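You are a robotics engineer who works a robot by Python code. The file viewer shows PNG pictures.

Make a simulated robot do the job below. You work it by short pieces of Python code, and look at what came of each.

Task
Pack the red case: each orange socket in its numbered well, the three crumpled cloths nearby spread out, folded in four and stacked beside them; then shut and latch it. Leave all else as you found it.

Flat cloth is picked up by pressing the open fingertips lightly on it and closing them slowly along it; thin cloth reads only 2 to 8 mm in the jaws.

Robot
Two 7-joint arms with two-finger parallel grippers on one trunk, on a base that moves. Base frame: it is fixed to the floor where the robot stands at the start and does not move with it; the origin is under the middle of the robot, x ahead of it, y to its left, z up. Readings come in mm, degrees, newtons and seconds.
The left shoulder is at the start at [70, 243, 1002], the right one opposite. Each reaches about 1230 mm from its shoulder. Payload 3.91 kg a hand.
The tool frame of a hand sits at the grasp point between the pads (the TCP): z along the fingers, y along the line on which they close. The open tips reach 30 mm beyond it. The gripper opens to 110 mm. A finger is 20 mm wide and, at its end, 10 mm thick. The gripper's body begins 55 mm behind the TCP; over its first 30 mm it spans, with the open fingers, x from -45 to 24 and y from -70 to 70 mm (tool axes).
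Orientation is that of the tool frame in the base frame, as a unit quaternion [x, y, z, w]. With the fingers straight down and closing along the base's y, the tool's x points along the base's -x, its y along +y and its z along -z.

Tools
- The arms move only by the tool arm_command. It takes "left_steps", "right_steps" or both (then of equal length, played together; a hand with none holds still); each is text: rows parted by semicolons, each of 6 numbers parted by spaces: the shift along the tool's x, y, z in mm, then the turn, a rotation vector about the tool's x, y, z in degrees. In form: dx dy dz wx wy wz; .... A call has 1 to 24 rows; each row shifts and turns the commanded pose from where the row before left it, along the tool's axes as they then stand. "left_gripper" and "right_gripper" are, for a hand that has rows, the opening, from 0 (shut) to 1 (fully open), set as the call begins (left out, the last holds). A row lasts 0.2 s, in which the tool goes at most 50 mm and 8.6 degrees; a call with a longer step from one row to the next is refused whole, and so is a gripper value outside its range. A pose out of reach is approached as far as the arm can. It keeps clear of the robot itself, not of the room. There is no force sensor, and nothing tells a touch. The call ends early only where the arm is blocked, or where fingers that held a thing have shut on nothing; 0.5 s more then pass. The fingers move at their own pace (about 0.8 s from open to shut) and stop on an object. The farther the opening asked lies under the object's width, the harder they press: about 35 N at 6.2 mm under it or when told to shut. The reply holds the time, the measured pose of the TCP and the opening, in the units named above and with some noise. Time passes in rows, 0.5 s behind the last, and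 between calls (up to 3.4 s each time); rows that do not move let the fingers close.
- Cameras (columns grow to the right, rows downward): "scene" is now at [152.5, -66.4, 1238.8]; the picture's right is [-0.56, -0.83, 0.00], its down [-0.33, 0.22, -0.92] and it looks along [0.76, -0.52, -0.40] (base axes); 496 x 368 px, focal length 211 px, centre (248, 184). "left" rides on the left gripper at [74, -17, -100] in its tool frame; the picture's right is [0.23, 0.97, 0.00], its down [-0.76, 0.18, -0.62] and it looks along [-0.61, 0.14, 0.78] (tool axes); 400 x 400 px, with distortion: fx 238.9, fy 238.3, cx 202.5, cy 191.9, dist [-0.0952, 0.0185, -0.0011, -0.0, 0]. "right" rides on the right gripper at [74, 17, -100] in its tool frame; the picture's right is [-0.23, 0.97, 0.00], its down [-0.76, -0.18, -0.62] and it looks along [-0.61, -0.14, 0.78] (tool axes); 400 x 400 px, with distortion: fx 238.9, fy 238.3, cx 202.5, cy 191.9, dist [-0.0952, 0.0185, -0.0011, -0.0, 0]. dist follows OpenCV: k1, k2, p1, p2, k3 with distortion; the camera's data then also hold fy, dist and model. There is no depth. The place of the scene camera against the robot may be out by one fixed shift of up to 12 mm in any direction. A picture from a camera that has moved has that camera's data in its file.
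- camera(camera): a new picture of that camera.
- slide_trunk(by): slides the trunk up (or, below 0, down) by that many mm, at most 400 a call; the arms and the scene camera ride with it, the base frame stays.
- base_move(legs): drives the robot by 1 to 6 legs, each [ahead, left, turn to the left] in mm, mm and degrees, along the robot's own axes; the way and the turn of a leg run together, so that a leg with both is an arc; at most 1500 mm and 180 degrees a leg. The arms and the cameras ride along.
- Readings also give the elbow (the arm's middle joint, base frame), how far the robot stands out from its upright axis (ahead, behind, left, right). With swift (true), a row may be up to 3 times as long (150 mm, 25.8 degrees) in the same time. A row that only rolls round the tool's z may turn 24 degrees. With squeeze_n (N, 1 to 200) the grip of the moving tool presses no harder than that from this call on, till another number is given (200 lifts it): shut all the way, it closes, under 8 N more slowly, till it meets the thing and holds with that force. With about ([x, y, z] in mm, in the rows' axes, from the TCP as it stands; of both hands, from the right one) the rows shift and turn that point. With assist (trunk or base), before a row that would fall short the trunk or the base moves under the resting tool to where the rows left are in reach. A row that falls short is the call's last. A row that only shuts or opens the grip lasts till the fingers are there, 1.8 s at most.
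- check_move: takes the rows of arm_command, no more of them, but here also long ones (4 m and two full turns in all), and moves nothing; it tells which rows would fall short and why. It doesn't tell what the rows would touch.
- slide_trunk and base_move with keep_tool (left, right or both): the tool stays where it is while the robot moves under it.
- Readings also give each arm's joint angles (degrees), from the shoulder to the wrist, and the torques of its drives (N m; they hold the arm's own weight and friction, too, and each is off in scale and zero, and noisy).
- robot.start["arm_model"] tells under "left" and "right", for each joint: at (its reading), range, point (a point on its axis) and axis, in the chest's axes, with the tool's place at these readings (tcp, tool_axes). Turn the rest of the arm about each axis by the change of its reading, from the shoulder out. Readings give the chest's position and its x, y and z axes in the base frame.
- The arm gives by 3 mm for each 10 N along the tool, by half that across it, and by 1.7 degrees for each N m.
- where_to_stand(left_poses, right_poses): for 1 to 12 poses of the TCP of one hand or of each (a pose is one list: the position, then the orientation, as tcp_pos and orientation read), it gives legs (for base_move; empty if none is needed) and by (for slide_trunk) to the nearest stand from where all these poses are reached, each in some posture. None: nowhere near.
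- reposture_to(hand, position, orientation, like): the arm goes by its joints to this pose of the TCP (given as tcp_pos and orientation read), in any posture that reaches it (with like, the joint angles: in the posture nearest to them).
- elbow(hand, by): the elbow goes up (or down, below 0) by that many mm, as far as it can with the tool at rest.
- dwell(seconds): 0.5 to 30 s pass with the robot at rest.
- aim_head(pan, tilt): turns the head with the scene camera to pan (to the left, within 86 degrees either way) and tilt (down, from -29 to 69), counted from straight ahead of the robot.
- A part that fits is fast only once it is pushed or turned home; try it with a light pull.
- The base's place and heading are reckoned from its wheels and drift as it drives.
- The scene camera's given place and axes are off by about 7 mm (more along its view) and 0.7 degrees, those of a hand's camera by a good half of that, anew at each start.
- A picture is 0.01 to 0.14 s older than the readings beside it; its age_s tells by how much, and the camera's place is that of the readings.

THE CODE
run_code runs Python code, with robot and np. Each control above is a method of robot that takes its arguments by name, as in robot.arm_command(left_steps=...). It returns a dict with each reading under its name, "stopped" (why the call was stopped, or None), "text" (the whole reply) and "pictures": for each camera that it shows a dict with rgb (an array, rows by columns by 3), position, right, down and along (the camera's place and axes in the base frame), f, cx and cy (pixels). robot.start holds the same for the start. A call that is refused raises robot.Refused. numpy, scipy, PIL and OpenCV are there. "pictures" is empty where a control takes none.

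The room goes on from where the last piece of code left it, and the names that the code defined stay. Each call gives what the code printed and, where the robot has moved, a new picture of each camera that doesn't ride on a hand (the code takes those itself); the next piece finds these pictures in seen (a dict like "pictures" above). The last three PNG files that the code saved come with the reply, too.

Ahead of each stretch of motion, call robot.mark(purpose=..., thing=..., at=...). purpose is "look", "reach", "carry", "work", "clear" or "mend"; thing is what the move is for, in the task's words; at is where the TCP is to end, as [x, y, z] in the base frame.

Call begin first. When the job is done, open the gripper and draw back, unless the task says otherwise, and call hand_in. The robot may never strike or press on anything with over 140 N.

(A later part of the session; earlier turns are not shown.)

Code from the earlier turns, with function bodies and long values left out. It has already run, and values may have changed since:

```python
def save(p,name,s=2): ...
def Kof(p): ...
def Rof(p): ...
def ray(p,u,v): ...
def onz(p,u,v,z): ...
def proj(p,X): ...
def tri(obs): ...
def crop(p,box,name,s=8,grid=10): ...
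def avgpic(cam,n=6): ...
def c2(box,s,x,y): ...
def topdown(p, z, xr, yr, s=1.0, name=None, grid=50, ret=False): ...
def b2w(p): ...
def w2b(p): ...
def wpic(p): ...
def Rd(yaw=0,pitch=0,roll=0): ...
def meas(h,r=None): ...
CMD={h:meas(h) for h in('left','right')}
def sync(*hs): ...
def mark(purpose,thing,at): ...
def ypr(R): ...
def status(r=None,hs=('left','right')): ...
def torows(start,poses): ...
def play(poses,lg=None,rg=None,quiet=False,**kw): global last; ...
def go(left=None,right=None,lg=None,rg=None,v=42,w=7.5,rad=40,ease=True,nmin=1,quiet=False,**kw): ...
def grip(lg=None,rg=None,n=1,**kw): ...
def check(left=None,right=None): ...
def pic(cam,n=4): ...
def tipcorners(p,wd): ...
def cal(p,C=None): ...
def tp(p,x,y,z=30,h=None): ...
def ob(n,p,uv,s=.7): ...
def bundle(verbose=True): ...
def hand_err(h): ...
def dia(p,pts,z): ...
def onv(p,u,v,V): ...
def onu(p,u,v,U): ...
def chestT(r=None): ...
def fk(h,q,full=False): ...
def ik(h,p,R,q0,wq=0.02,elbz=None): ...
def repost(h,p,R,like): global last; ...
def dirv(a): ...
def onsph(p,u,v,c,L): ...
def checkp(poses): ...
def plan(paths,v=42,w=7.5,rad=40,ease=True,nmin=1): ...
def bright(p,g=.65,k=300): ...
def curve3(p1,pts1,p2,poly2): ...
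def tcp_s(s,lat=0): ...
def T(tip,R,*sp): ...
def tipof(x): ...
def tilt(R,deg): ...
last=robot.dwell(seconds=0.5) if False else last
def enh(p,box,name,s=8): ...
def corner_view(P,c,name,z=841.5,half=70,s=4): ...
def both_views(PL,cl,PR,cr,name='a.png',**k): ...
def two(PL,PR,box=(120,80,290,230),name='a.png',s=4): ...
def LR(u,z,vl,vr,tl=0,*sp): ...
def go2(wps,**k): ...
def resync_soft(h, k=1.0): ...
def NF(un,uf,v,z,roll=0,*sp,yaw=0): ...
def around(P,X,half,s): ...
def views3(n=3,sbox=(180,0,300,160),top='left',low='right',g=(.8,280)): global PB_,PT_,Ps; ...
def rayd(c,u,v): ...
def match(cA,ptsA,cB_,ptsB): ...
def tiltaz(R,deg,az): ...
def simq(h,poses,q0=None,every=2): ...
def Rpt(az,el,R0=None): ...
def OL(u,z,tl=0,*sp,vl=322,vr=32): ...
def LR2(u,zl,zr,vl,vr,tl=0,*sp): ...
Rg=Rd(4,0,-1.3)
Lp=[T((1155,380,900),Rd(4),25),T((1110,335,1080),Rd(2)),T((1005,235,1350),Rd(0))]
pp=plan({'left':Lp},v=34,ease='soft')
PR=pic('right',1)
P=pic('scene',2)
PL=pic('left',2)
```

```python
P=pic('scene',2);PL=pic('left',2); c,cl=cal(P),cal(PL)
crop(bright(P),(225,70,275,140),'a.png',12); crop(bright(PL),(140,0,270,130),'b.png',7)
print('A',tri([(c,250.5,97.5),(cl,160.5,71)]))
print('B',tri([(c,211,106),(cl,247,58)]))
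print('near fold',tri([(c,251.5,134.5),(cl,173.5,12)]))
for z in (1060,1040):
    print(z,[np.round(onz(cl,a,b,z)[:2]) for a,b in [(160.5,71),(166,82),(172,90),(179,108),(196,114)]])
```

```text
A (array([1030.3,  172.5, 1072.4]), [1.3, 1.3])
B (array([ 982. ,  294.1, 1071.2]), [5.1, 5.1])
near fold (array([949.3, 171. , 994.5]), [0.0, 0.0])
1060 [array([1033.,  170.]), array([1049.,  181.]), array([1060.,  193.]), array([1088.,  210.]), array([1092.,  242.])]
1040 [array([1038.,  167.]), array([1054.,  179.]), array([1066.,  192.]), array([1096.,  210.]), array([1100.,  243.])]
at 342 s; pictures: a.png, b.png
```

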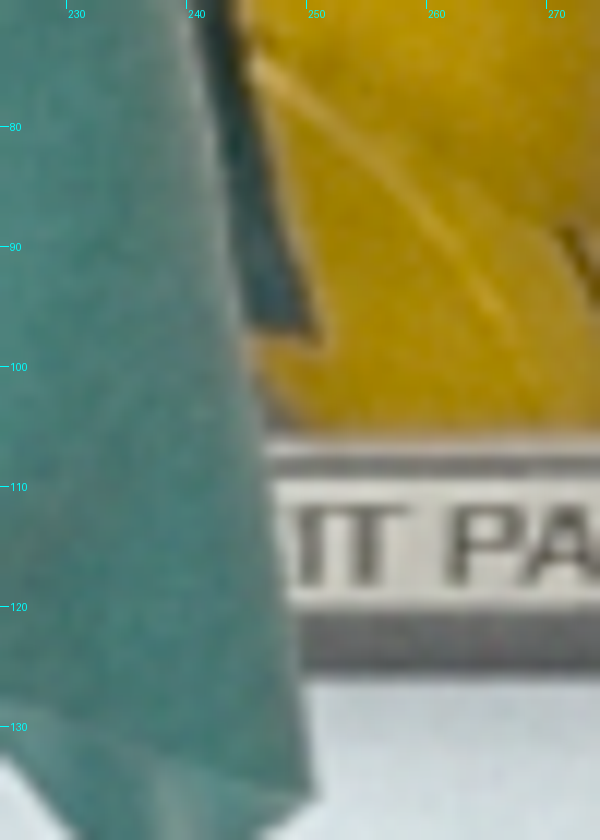

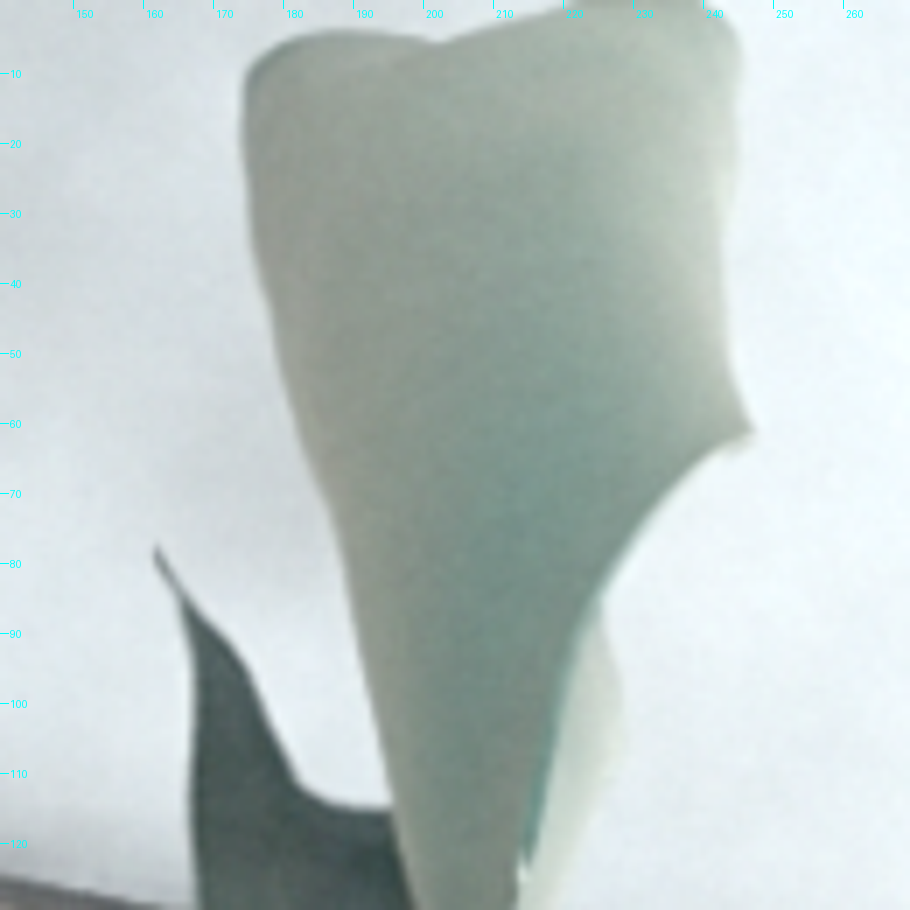

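```python
Rp=[T((915,-110,1075),Rd(55,35)),T((925,45,1090),Rd(40,78)),T((955,113,1088),Rd(40,90))]
Lp=[T((1005,235,1350),Rd(-12)),T((1005,235,1350),Rd(-20)),T((1005,235,1350),Rd(-20))]
pp=plan({'left':Lp,'right':Rp},v=45,w=8); print(len(pp['left'])); checkp(pp)
simq('right',pp['right'],last['right_joint angles'],2)
```

```text
15
every row is in reach
0 [ 116.   72. -116.  117.   98.  -83.  -44.] 0.0 0.0 [ 507. -560. 1256.]
2 [ 116.   73. -113.  119.  103.  -75.  -33.] 0.0 0.0 [ 500. -563. 1253.]
4 [ 116.   74. -112.  121.  104.  -65.  -20.] 0.0 0.0 [ 492. -566. 1251.]
6 [ 116.   75. -111.  125.  101.  -53.   -6.] 0.0 0.0 [ 489. -568. 1247.]
8 [ 113.   75. -110.  131.   87.  -37.   10.] 0.0 0.0 [ 491. -568. 1238.]
10 [ 101.   73. -103.  135.   51.  -27.   43.] 0.0 0.0 [ 515. -562. 1210.]
12 [ 79.  68. -85. 137.  11. -31.  74.] 0.0 0.0 [ 560. -541. 1139.]
14 [ 67.  59. -77. 134.  -8. -34.  84.] 0.0 0.0 [ 613. -498. 1069.]
at 342 s; pictures: scene
```

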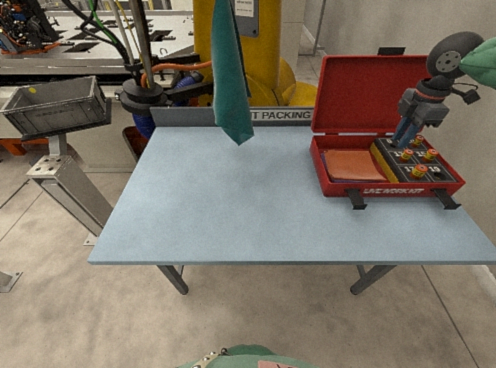

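```python
mark('reach','second corner of the green cloth',Rp[-1][0])
play(pp,rg=34,squeeze_n=200) if False else play(pp,rg=34)
```

```text
rows 15 t 346.6
left p [1007.5  236.7 1379.4] ypr [-20.1  -0.3   0.2] err [ 2.5  1.7 -0.6] w 2.5 elb [ 708.3  640.4 1489. ] q [128.6, 26.4, -102.5, 86.6, 123.5, -97.6, 38.1]
right p [ 933.    93.9 1088.7] ypr [-20.4  89.6  60.3] err [1.  0.2 0.7] w 33.5 elb [ 620.5 -501.4 1118. ] q [77.5, 59.6, -88.0, 135.0, -13.4, -36.1, 93.1]
at 347 s; pictures: scene
```

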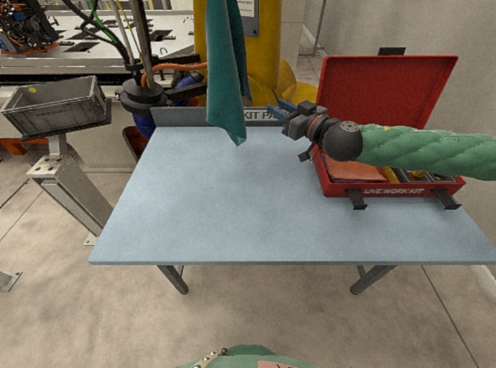

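```python
Ps=pic('scene',2);PT_=pic('left',1);PB_=pic('right',1)
crop(bright(Ps),(200,50,310,160),'a.png',8); crop(bright(PT_),(100,0,280,150),'b.png',5); crop(bright(PB_),(60,0,340,240),'c.png',4)
```

```text
at 348 s; pictures: a.png, b.png, c.png
```

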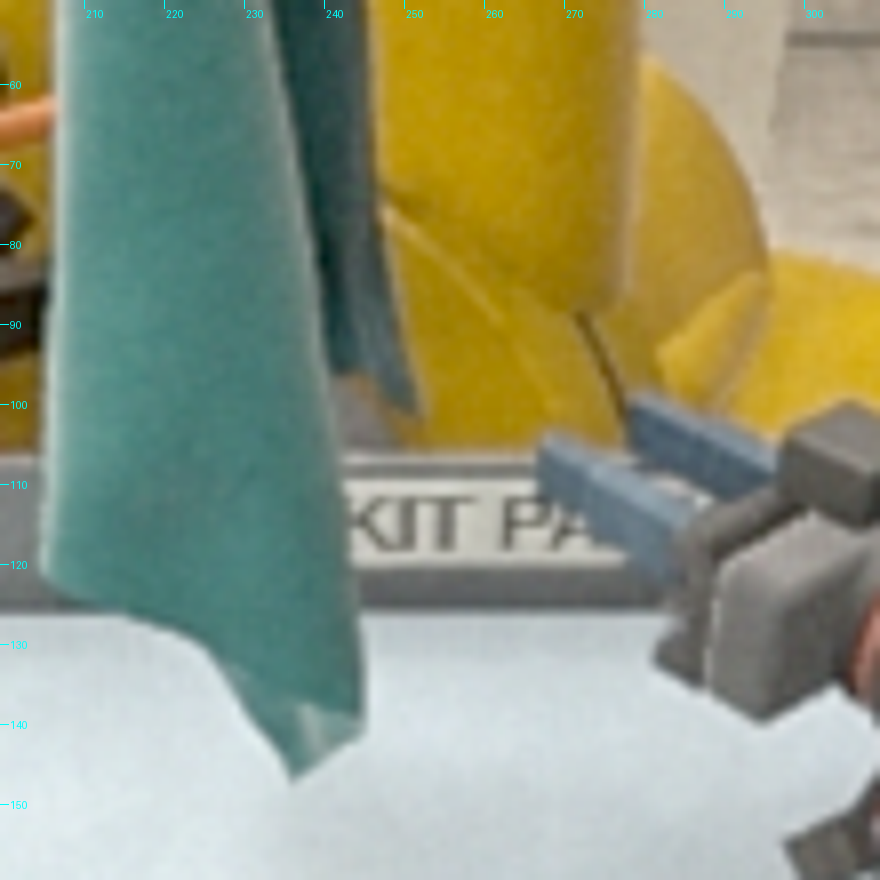

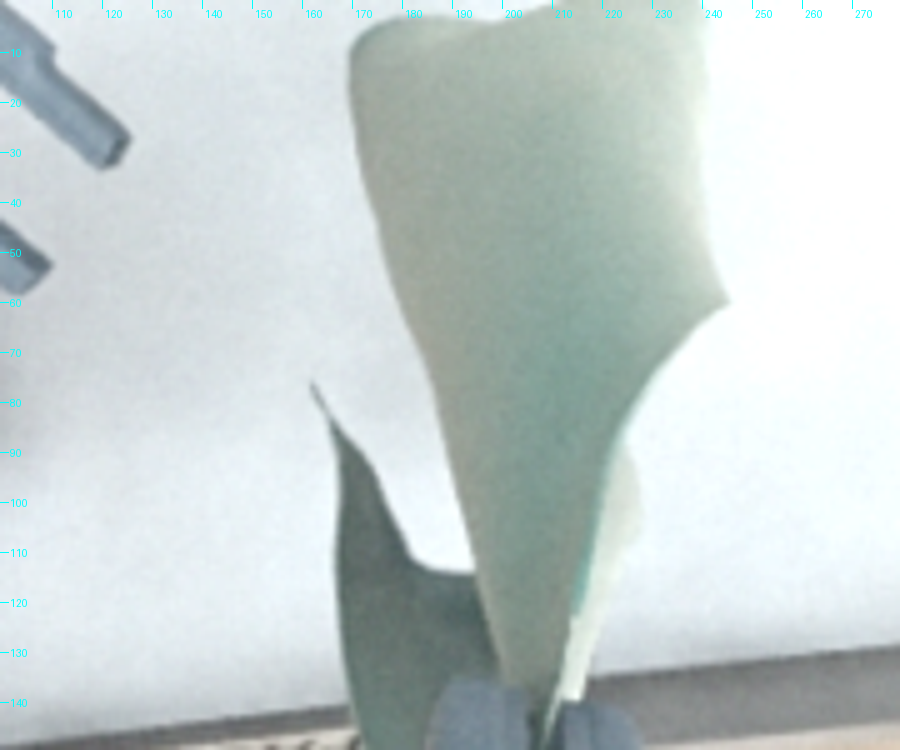

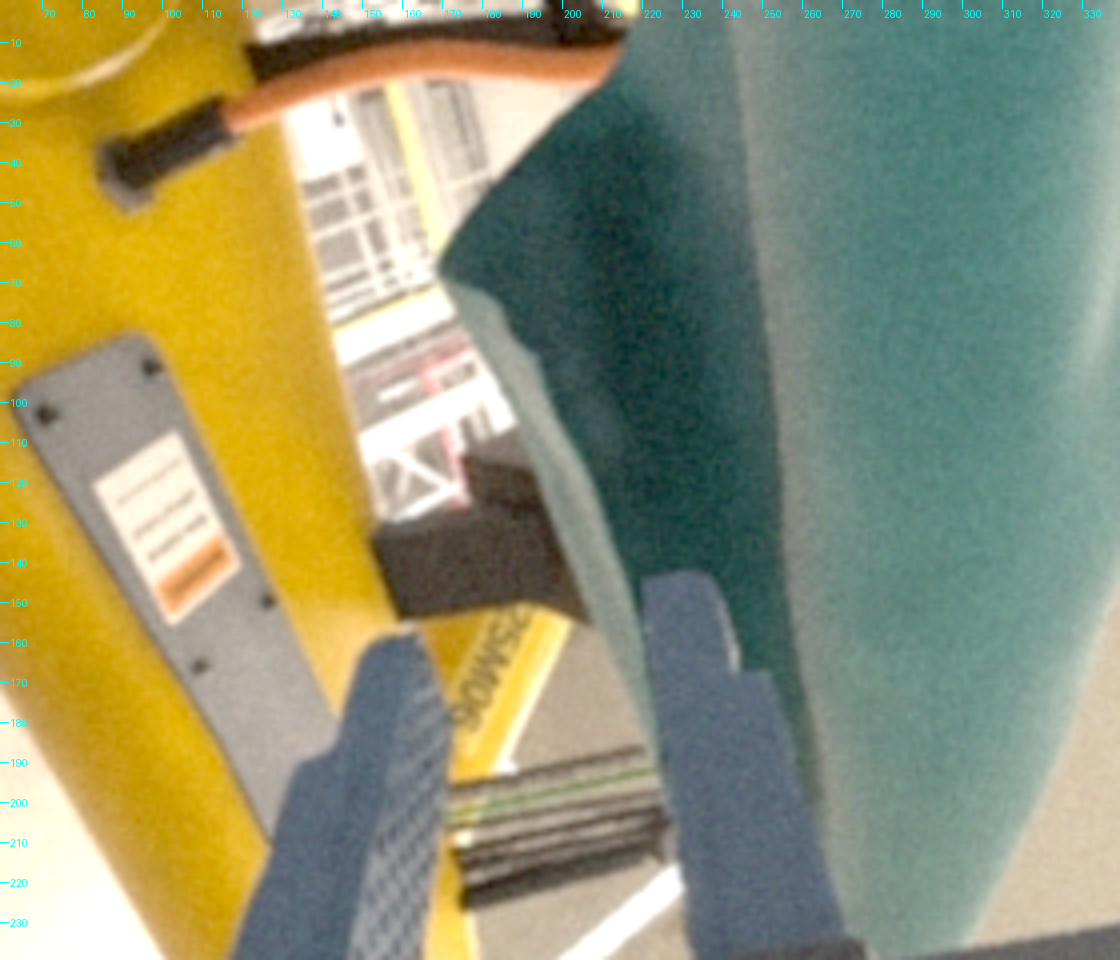

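```python
cS,cT,cB=cal(Ps),cal(PT_),cal(PB_)
A,e=tri([(cS,252,101.5),(cT,161.5,75)]); print(A,e,proj(cB,A))
for q in [(169,67),(172,69),(183,73),(187,85),(193,89)]: print(q,tri([(cT,161.5,75),(cB,*q)]))
crop(enh(PB_) if False else bright(PB_),(150,30,240,140),'c.png',10)
```

```text
[1013.8  169.5 1068. ] [1.0, 1.0] [[198.3  91.4]]
(169, 67) (array([1021.5,  159.2, 1042.2]), [5.2, 5.2])
(172, 69) (array([1020.8,  160.1, 1044.4]), [4.5, 4.5])
(183, 73) (array([1018.1,  164. , 1050.4]), [1.5, 1.5])
(187, 85) (array([1016.7,  164.9, 1059.9]), [2.4, 2.4])
(193, 89) (array([1015.1,  167. , 1064.6]), [1.0, 1.0])
at 348 s; pictures: c.png
```

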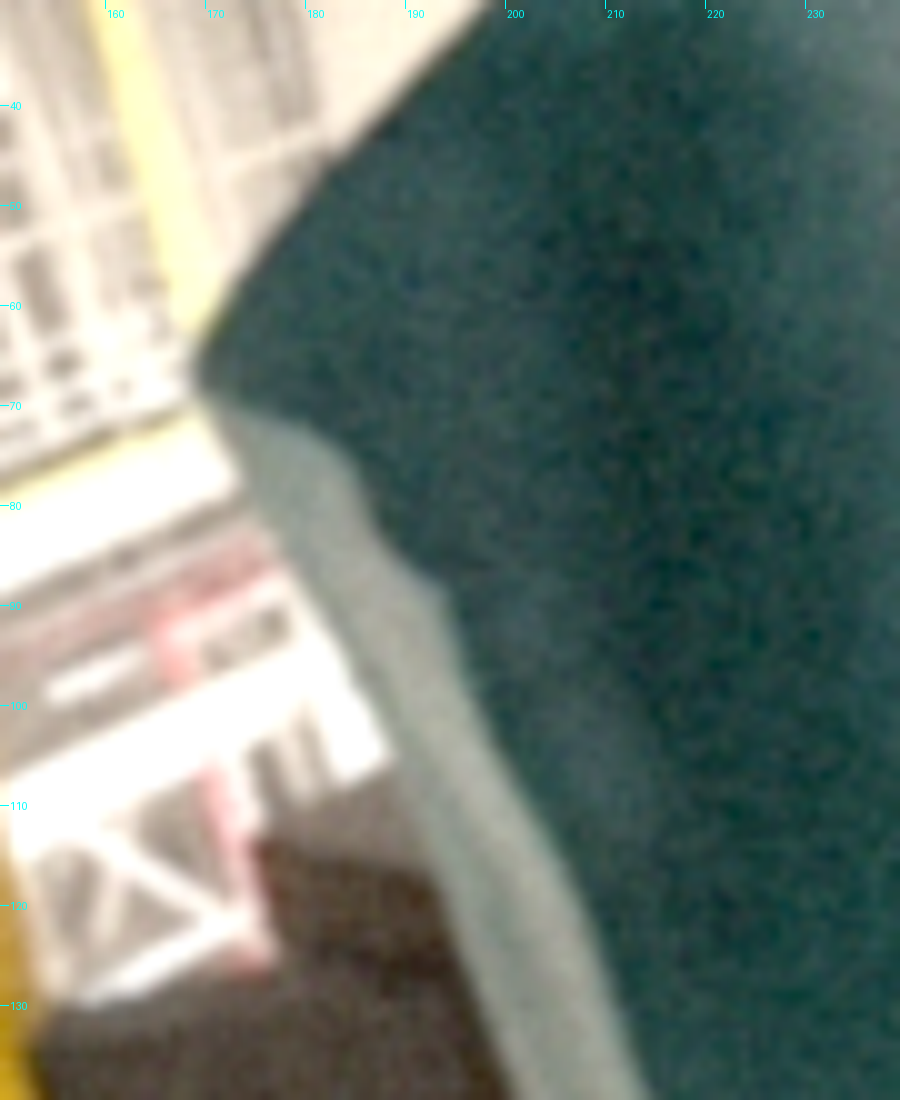

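```python
print(tri([(cS,252,101.5),(cT,161.5,75),(cB,193.5,89)]))
tp=[(161.5,75),(165,83),(167,90),(167.5,100),(167,115),(168,135),(171,150)]
print('edge');match(cB,[(193.5,89),(196,99),(202,110),(208,120),(214,135)],cT,tp)
print('edge/scene');match(cB,[(196,99),(202,110),(208,120),(214,135)],cS,[(252,101.5),(250,93),(248,82),(246.5,72),(246,55)])
print('hem');match(cB,[(188,85),(185,77),(180,72),(170,69)],cT,[(161.5,75),(166,83),(173,91),(178,103),(183,112),(194,114)])
```

```text
(array([1015.7,  168.7, 1065.9]), [2.0, 1.5, 1.7])
edge
(193.5, 89) [1019.7  169.5 1066.3] 0.0 [163.   78.4]
(196, 99) [1025.2  173.2 1077.2] 0.0 [165.1  83.2]
(202, 110) [1022.8  175.1 1088.2] 0.0 [165.1  83.2]
(208, 120) [1019.1  176.5 1098.2] 0.0 [164.7  82.2]
(214, 135) [1020.1  180.3 1116.1] 0.0 [165.8  85.7]
edge/scene
(196, 99) [1026.4  174.1 1077.6] 0.0 [250.8  96.4]
(202, 110) [1024.7  176.5 1088.9] 0.1 [250.   92.9]
(208, 120) [1021.6  178.3 1099.4] 0.0 [249.4  89.8]
(214, 135) [1021.8  181.5 1117.1] 0.1 [248.3  83.7]
hem
(188, 85) [1047.7  183.7 1069.5] 0.1 [174.6  94.7]
(185, 77) [1046.7  181.9 1061.2] 0.0 [173.8  92.9]
(180, 72) [1053.4  182.4 1056.8] 0.1 [175.1  95.9]
(170, 69) [1082.6  190.4 1056.4] 0.4 [182.6 111.3]
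at 348 s; pictures: none, as the robot has not moved
```

```python
R=Rd(40,90); d3=np.r_[dirv(40)[:2],0]
tipF=np.array([1041.5,185,1082.])
mark('reach','second corner of the green cloth',tipF-30*d3)
go(right=[T(tipF-d3*40,R),T(tipF,R,14)],v=30,rad=0)
Ps=pic('scene',1);PT_=pic('left',1);PB_=pic('right',1)
crop(bright(Ps),(200,50,310,160),'a.png',8); crop(bright(PT_),(100,0,280,150),'b.png',5); crop(bright(PB_),(60,40,340,280),'c.png',4)
```

```text
rows 7 t 350.1
right p [1019.   165.6 1083. ] ypr [-20.4  89.6  60.3] err [ 0.5 -0.2  1. ] w 33.5 elb [ 703.8 -430.  1107. ] q [78.6, 47.9, -87.9, 123.2, -11.7, -35.8, 92.1]
at 351 s; pictures: scene, a.png, b.png, c.png
```

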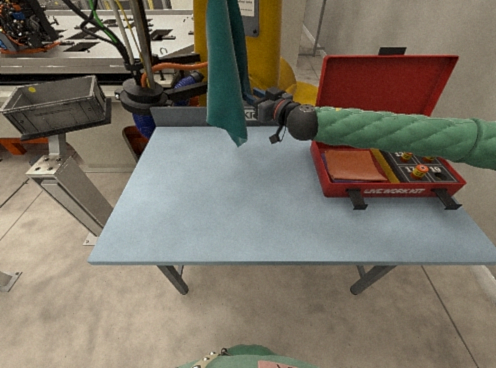

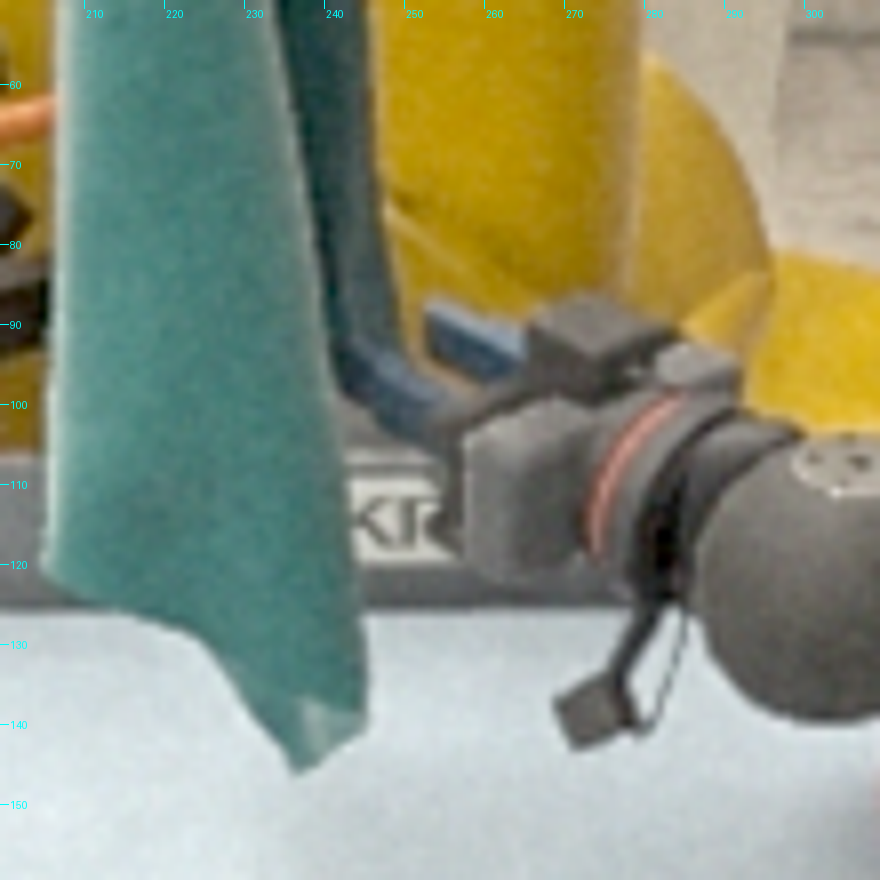

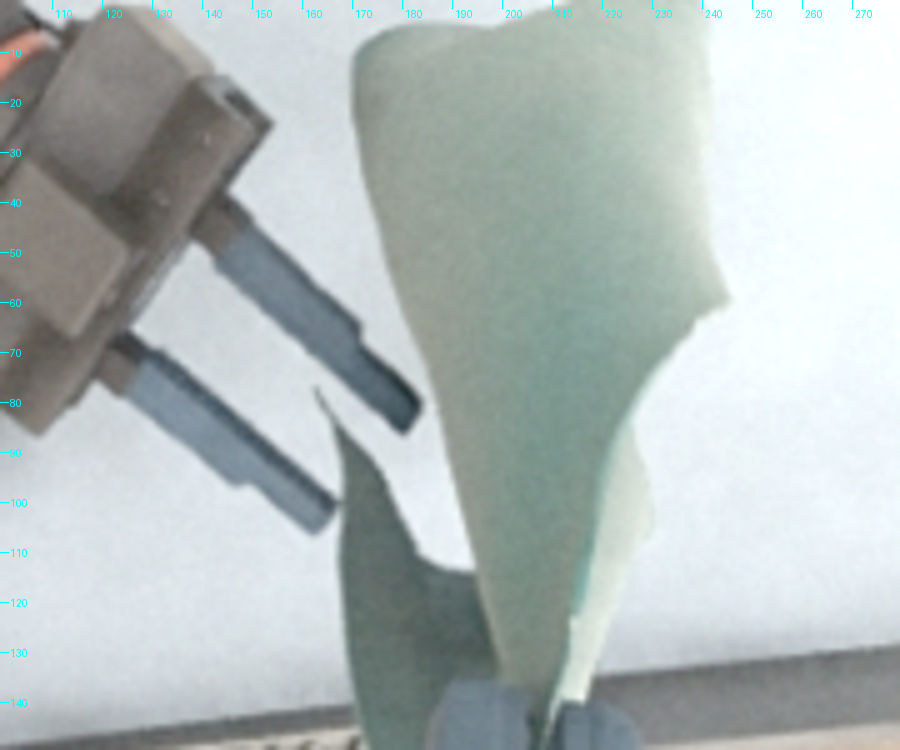

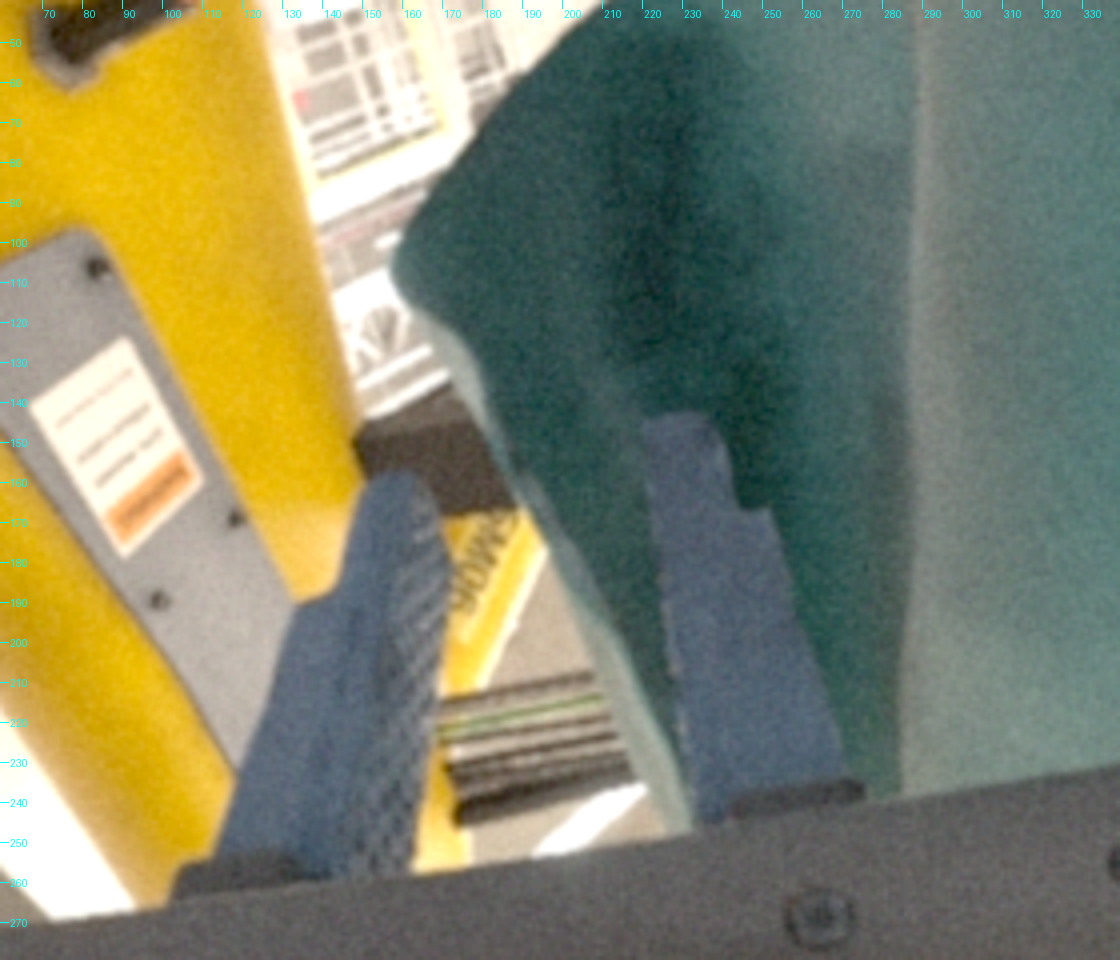

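```python
mark('work','second corner of the green cloth',CMD['right'][0])
grip(rg=0,squeeze_n=25)
PT_=pic('left',1);PB_=pic('right',1); crop(bright(PT_),(100,0,280,150),'b.png',4); crop(bright(PB_),(60,40,340,280),'c.png',3)
Lw=[T((965,262,1348),Rd(-42,5)),T((865,303,1315),Rd(-68,15)),T((765,318,1240),Rd(-88,26)),T((680,320,1174),Rd(-90,28))]
Rw=[T((985,150,1112),Rd(36,76)),T((872,88,1175),Rd(42,42)),T((765,50,1228),Rd(80,8)),T((680,42,1174),Rd(90,0))]
pp=plan({'left':Lw,'right':Rw},v=36,ease='soft'); print(len(pp['left']))
print([round(np.linalg.norm(tipof(a)-tipof(b))) for a,b in zip(pp['left'],pp['right'])])
if len(pp['left'])<=24: checkp(pp)
simq('right',pp['right'],last['right_joint angles'],2); simq('left',pp['left'],last['left_joint angles'],4)
```

```text
rows 1 t 352.5
right p [1019.2  164.7 1082.4] ypr [-28.5  89.7  68.5] err [ 0.7 -1.   0.4] w 1.9 elb [ 703.  -429.9 1105. ] q [78.4, 48.0, -87.6, 123.1, -11.8, -35.6, 92.0]
22
[274, 271, 268, 264, 260, 255, 251, 249, 251, 252, 252, 251, 251, 253, 257, 261, 266, 272, 274, 276, 277, 278]
every row is in reach
0 [ 79.  48. -88. 123. -11. -35.  92.] 0.0 0.0 [ 705. -430. 1108.]
2 [ 84.  50. -92. 126.  -2. -38.  88.] 0.0 0.0 [ 699. -441. 1144.]
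4 [ 93.  52. -96. 131.  14. -43.  82.] 0.0 0.0 [ 683. -457. 1200.]
6 [ 108.   55. -102.  134.   43.  -44.   67.] 0.0 0.0 [ 651. -474. 1278.]
8 [ 117.   57. -103.  135.   73.  -50.   50.] 0.0 0.0 [ 619. -484. 1325.]
10 [ 121.   57. -101.  134.   93.  -58.   33.] 0.0 0.0 [ 605. -486. 1346.]
12 [123.  56. -99. 132. 105. -67.  18.] 0.0 0.0 [ 605. -481. 1359.]
14 [125.  55. -97. 130. 115. -77.   6.] 0.0 0.0 [ 610. -471. 1375.]
16 [126.  52. -96. 130. 121. -85.  -3.] 0.0 0.0 [ 619. -457. 1390.]
18 [126.  52. -96. 136. 122. -87.  -3.] 0.0 0.0 [ 616. -458. 1392.]
20 [126.  52. -96. 139. 121. -88.  -3.] 0.0 0.0 [ 618. -456. 1394.]
21 [126.  52. -96. 140. 121. -88.  -3.] 0.0 0.0 [ 619. -455. 1395.]
0 [ 128.   26. -102.   86.  123.  -97.   37.] 0.0 0.0 [ 716.  639. 1484.]
4 [127.  32. -98.  95. 121. -95.  21.] 0.0 0.0 [ 697.  693. 1465.]
8 [125.  44. -92. 110. 120. -88.   6.] 0.0 0.0 [ 657.  781. 1417.]
12 [121.  52. -88. 121. 122. -82.  -5.] 0.0 0.0 [ 626.  834. 1369.]
16 [117.  58. -86. 130. 124. -76. -14.] 0.0 0.0 [ 595.  873. 1324.]
20 [114.  64. -87. 141. 122. -70. -11.] 0.0 0.0 [ 561.  901. 1295.]
21 [114.  64. -87. 142. 122. -69. -11.] 0.0 0.0 [ 558.  903. 1294.]
at 353 s; pictures: scene, b.png, c.png
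```

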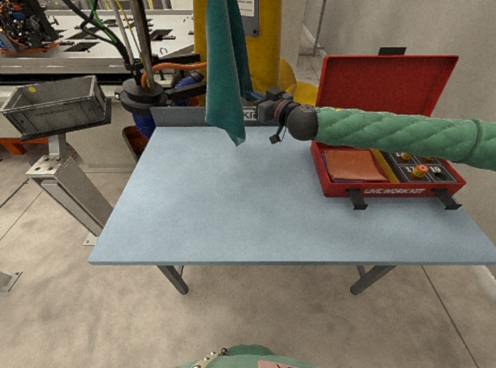

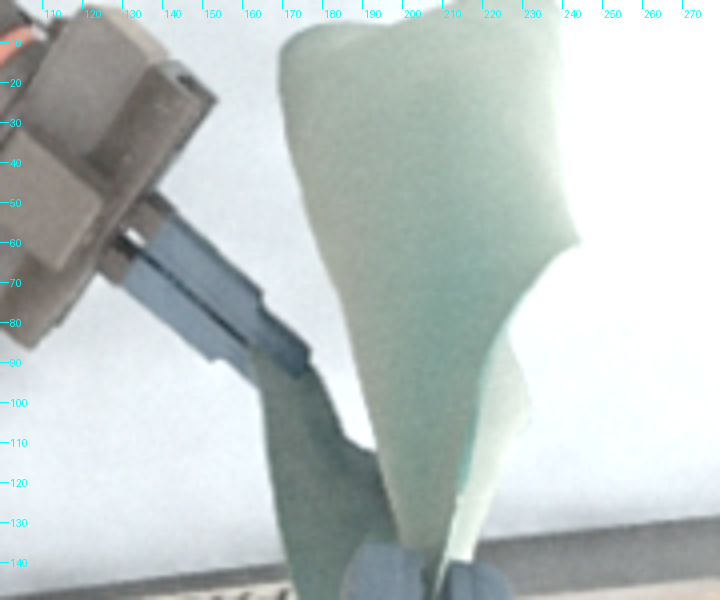

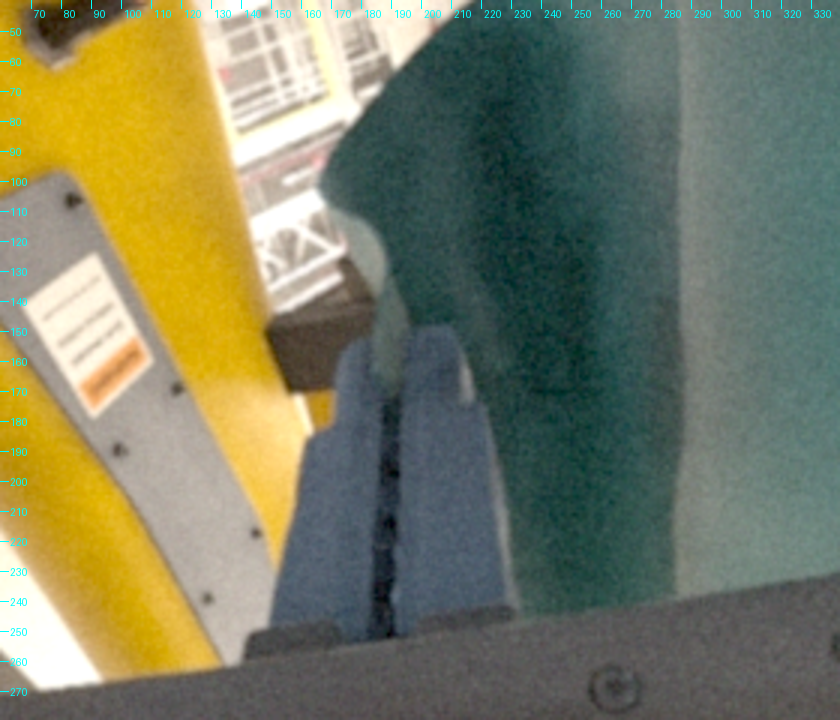

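```python
mark('work','spread the green cloth',Rw[-1][0])
play(pp)
P=pic('scene',1); crop(bright(P),(100,50,400,300),'a.png',3)
PL=pic('left',1);PR=pic('right',1); two(PL,PR,(0,0,400,300),'b.png',2)
```

```text
rows 22 t 358.9
left p [ 680.8  334.5 1200.8] ypr [-90.1  28.   -0.4] err [0.8 0.4 0.3] w 2.5 elb [ 552.1  902.4 1295. ] q [114.3, 64.4, -86.1, 142.5, 122.2, -69.5, -11.2]
right p [ 679.1   42.5 1205.9] ypr [89.8 -0.2  0. ] err [-0.9  0.5  1.9] w 1.9 elb [ 598.3 -452.3 1425. ] q [132.3, 51.2, -101.6, 140.3, 123.2, -84.9, -4.5]
at 360 s; pictures: scene, a.png, b.png
```

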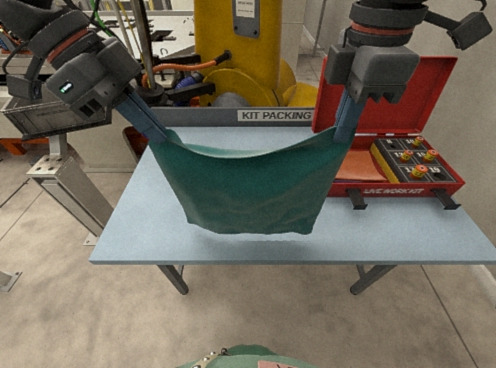

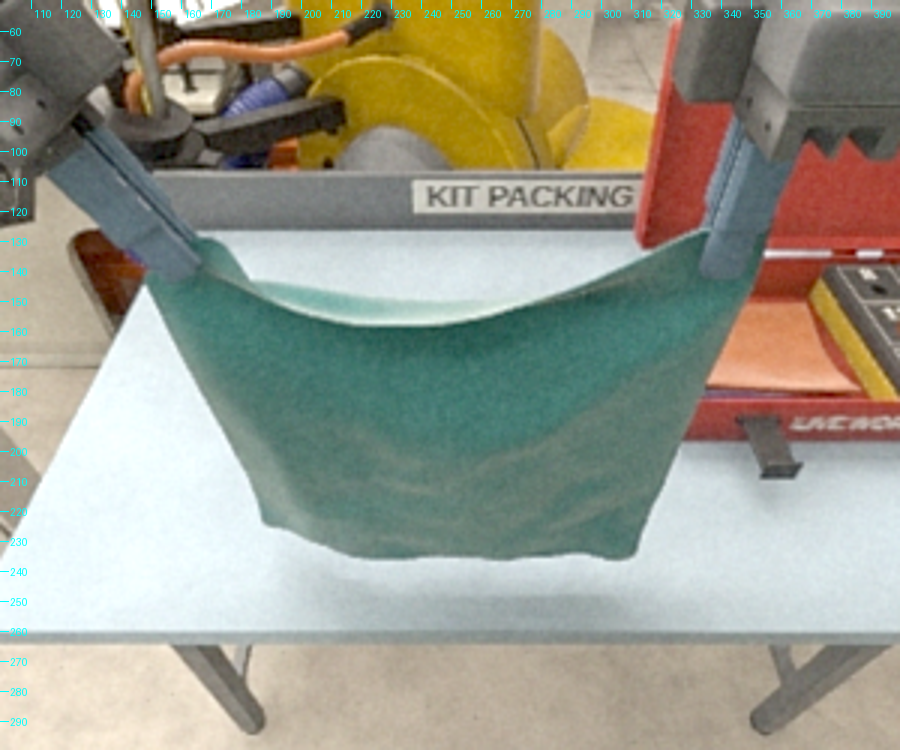

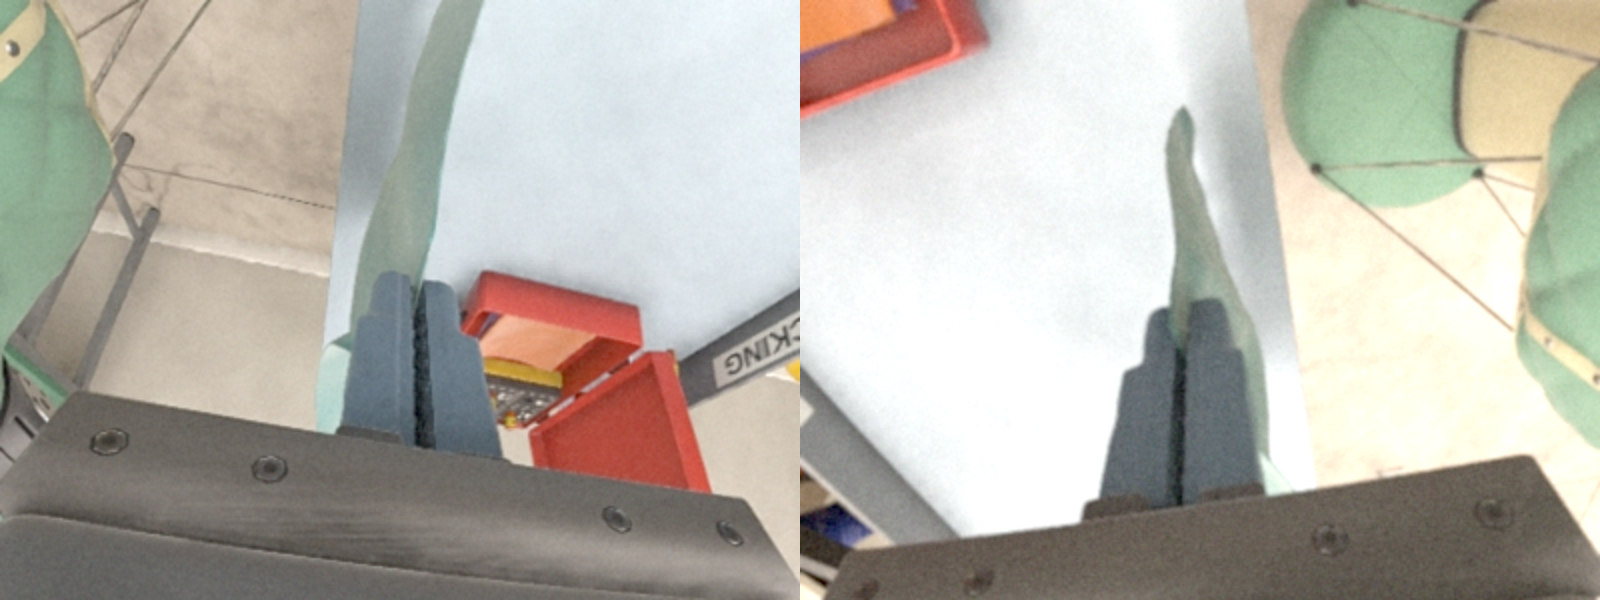

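```python
P=pic('scene',3); c=cal(P); crop(bright(P),(130,100,380,250),'a.png',4)
for nm,pt in dict(BL=(187,223),BR=(310,235),Bm=(250,235),TLo=(148.5,143),TRo=(356.5,130),TRo2=(351,143),tipL=(162,142),tipR=(340,142)).items():
    print(nm,np.round(onu(c,pt[0],pt[1],680),1))
PL=pic('left',1); crop(bright(PL),(120,0,300,230),'b.png',4)
```

```text
BL [680.  336.6 920.7]
BR [680.   18.  860.1]
Bm [680.  179.7 860.1]
TLo [ 680.   346.7 1164.3]
TRo [ 680.    17.5 1188.6]
TRo2 [ 680.    17.1 1164. ]
tipL [ 680.   324.1 1166.3]
tipR [ 680.    35.7 1166. ]
at 360 s; pictures: a.png, b.png
```

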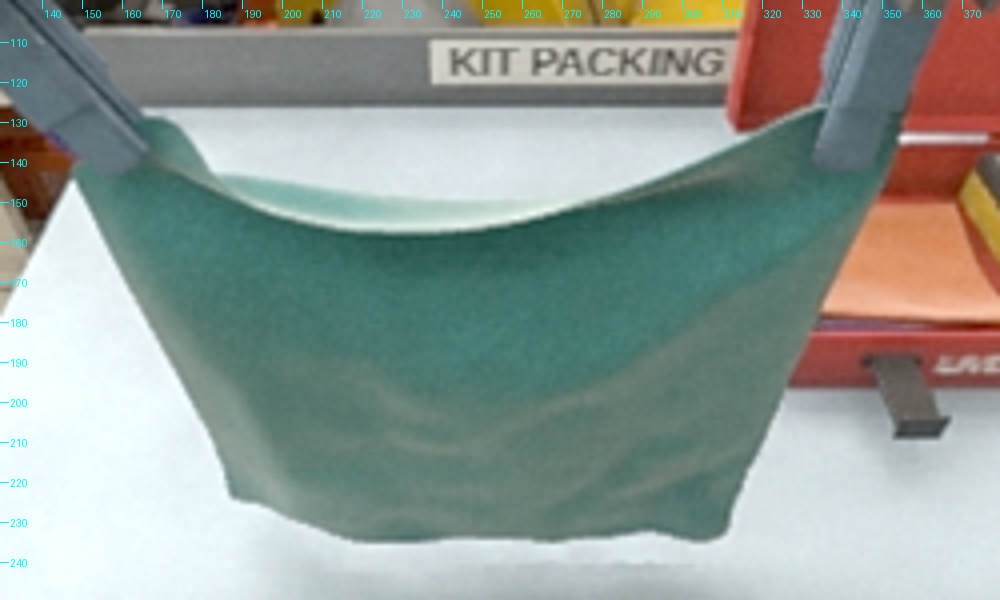

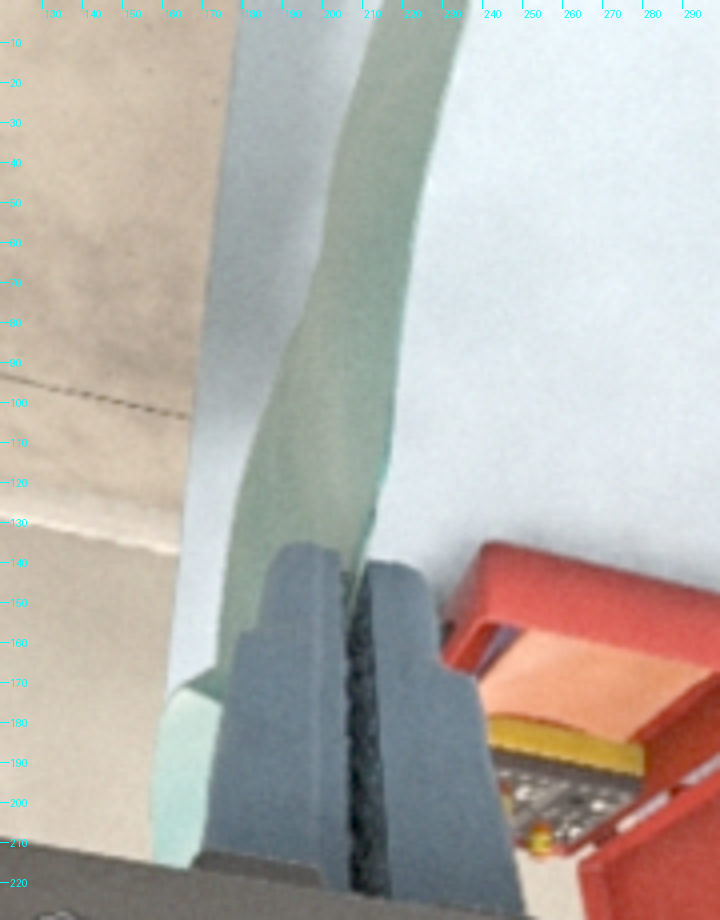

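```python
GL0=Rd(-90,28); GR0=Rd(90,0)
def GL(u,z,tl=0,*sp,vl=324,vr=36): return (T((u,vl,z),tilt(GL0,tl),*sp),T((u,vr,z),tilt(GR0,tl),*sp))
mark('work','spread the green cloth',GL(680,1170)[1][0])
go2([GL(680,1170,0,4)],ease=False)
P=pic('scene',2); c=cal(P); crop(bright(P),(130,100,380,250),'a.png',4)
PL=pic('left',1);PR=pic('right',1); two(PL,PR,(0,0,400,300),'b.png',2)
```

```text
rows 2 t 361.1
left p [ 680.5  337.9 1196.8] ypr [-89.9  28.1  -0.5] err [ 0.5 -0.2  0.3] w 2.5 elb [ 548.4  904.9 1291. ] q [113.9, 65.0, -86.2, 142.8, 121.9, -69.5, -11.5]
right p [ 679.3   37.  1202. ] ypr [89.8 -0.2  0. ] err [-0.7  1.   2. ] w 1.9 elb [ 595.6 -458.  1419. ] q [132.0, 52.0, -101.8, 140.7, 122.6, -85.0, -4.8]
at 362 s; pictures: scene, a.png, b.png
```

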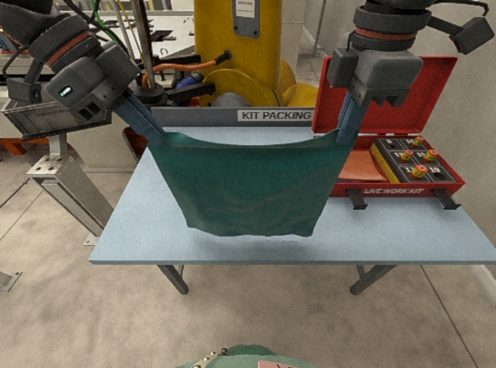

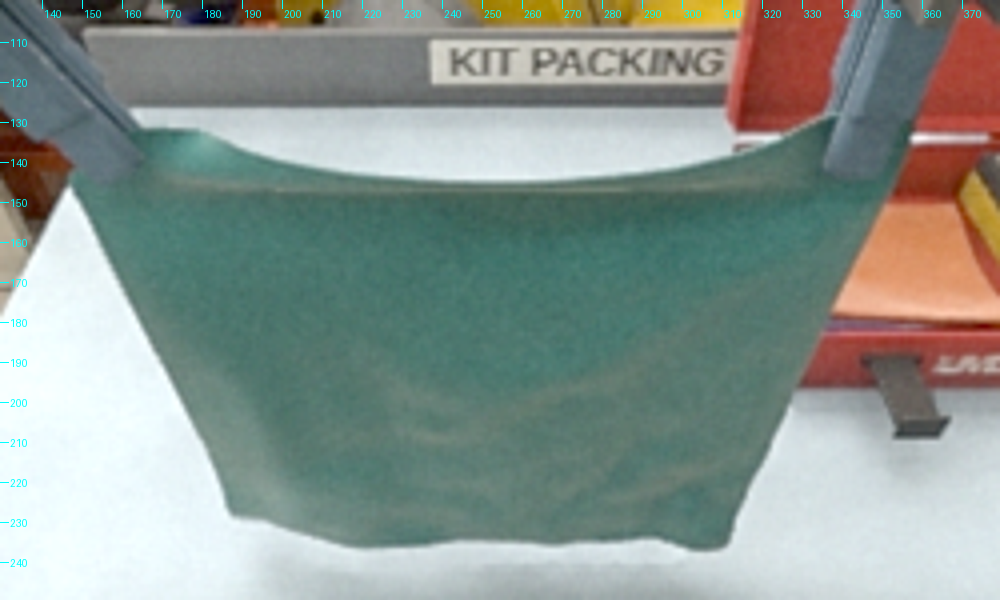

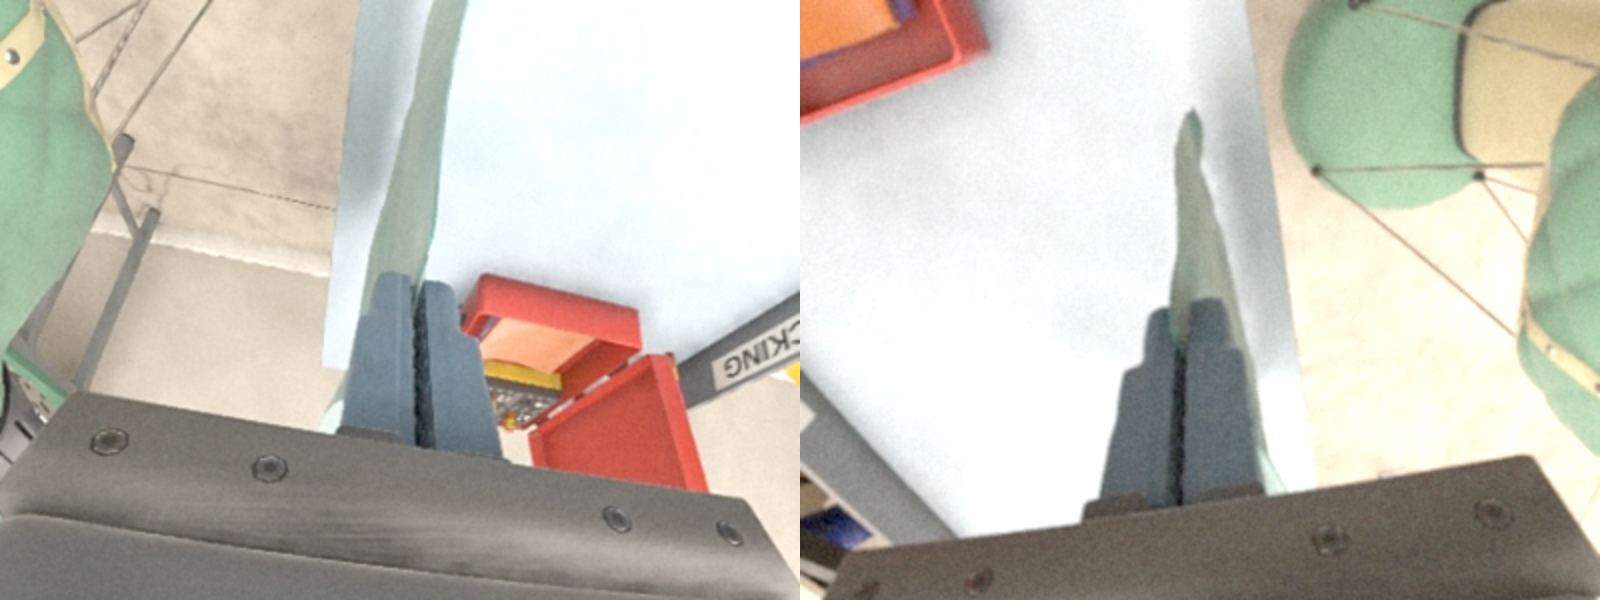

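```python
wps=[GL(712,1153,-8,16),GL(762,1122,-16,26),GL(872,1008,-26,30),GL(975,897,-30,30),GL(1018,857,-30,16)]
pp=plan({'left':[w[0] for w in wps],'right':[w[1] for w in wps]},rad=25); print(len(pp['left'])); checkp(pp)
mark('work','spread the green cloth',wps[-1][1][0])
play(pp)
P=pic('scene',3); topdown(cal(bright(P)),841,(640,1100),(-60,420),2,'a.png',50)
PL=pic('left',1);PR=pic('right',1); two(PL,PR,(0,0,400,300),'b.png',2)
```

```text
21
every row is in reach
rows 21 t 366.9
left p [1031.8  338.4  879.8] ypr [-75.4  24.1 -33.3] err [ 0.6  0.3 -0.1] w 2.5 elb [ 743.8  757.  1145. ] q [86.2, 40.6, -100.0, 87.4, 128.4, -77.9, -45.1]
right p [1032.6   35.5  884.2] ypr [89.6  0.  30.1] err [-0.4 -0.5  1.2] w 1.9 elb [ 794.1 -310.1 1228. ] q [97.6, 32.0, -115.1, 86.0, 121.2, -88.9, -42.5]
at 367 s; pictures: scene, a.png, b.png
```

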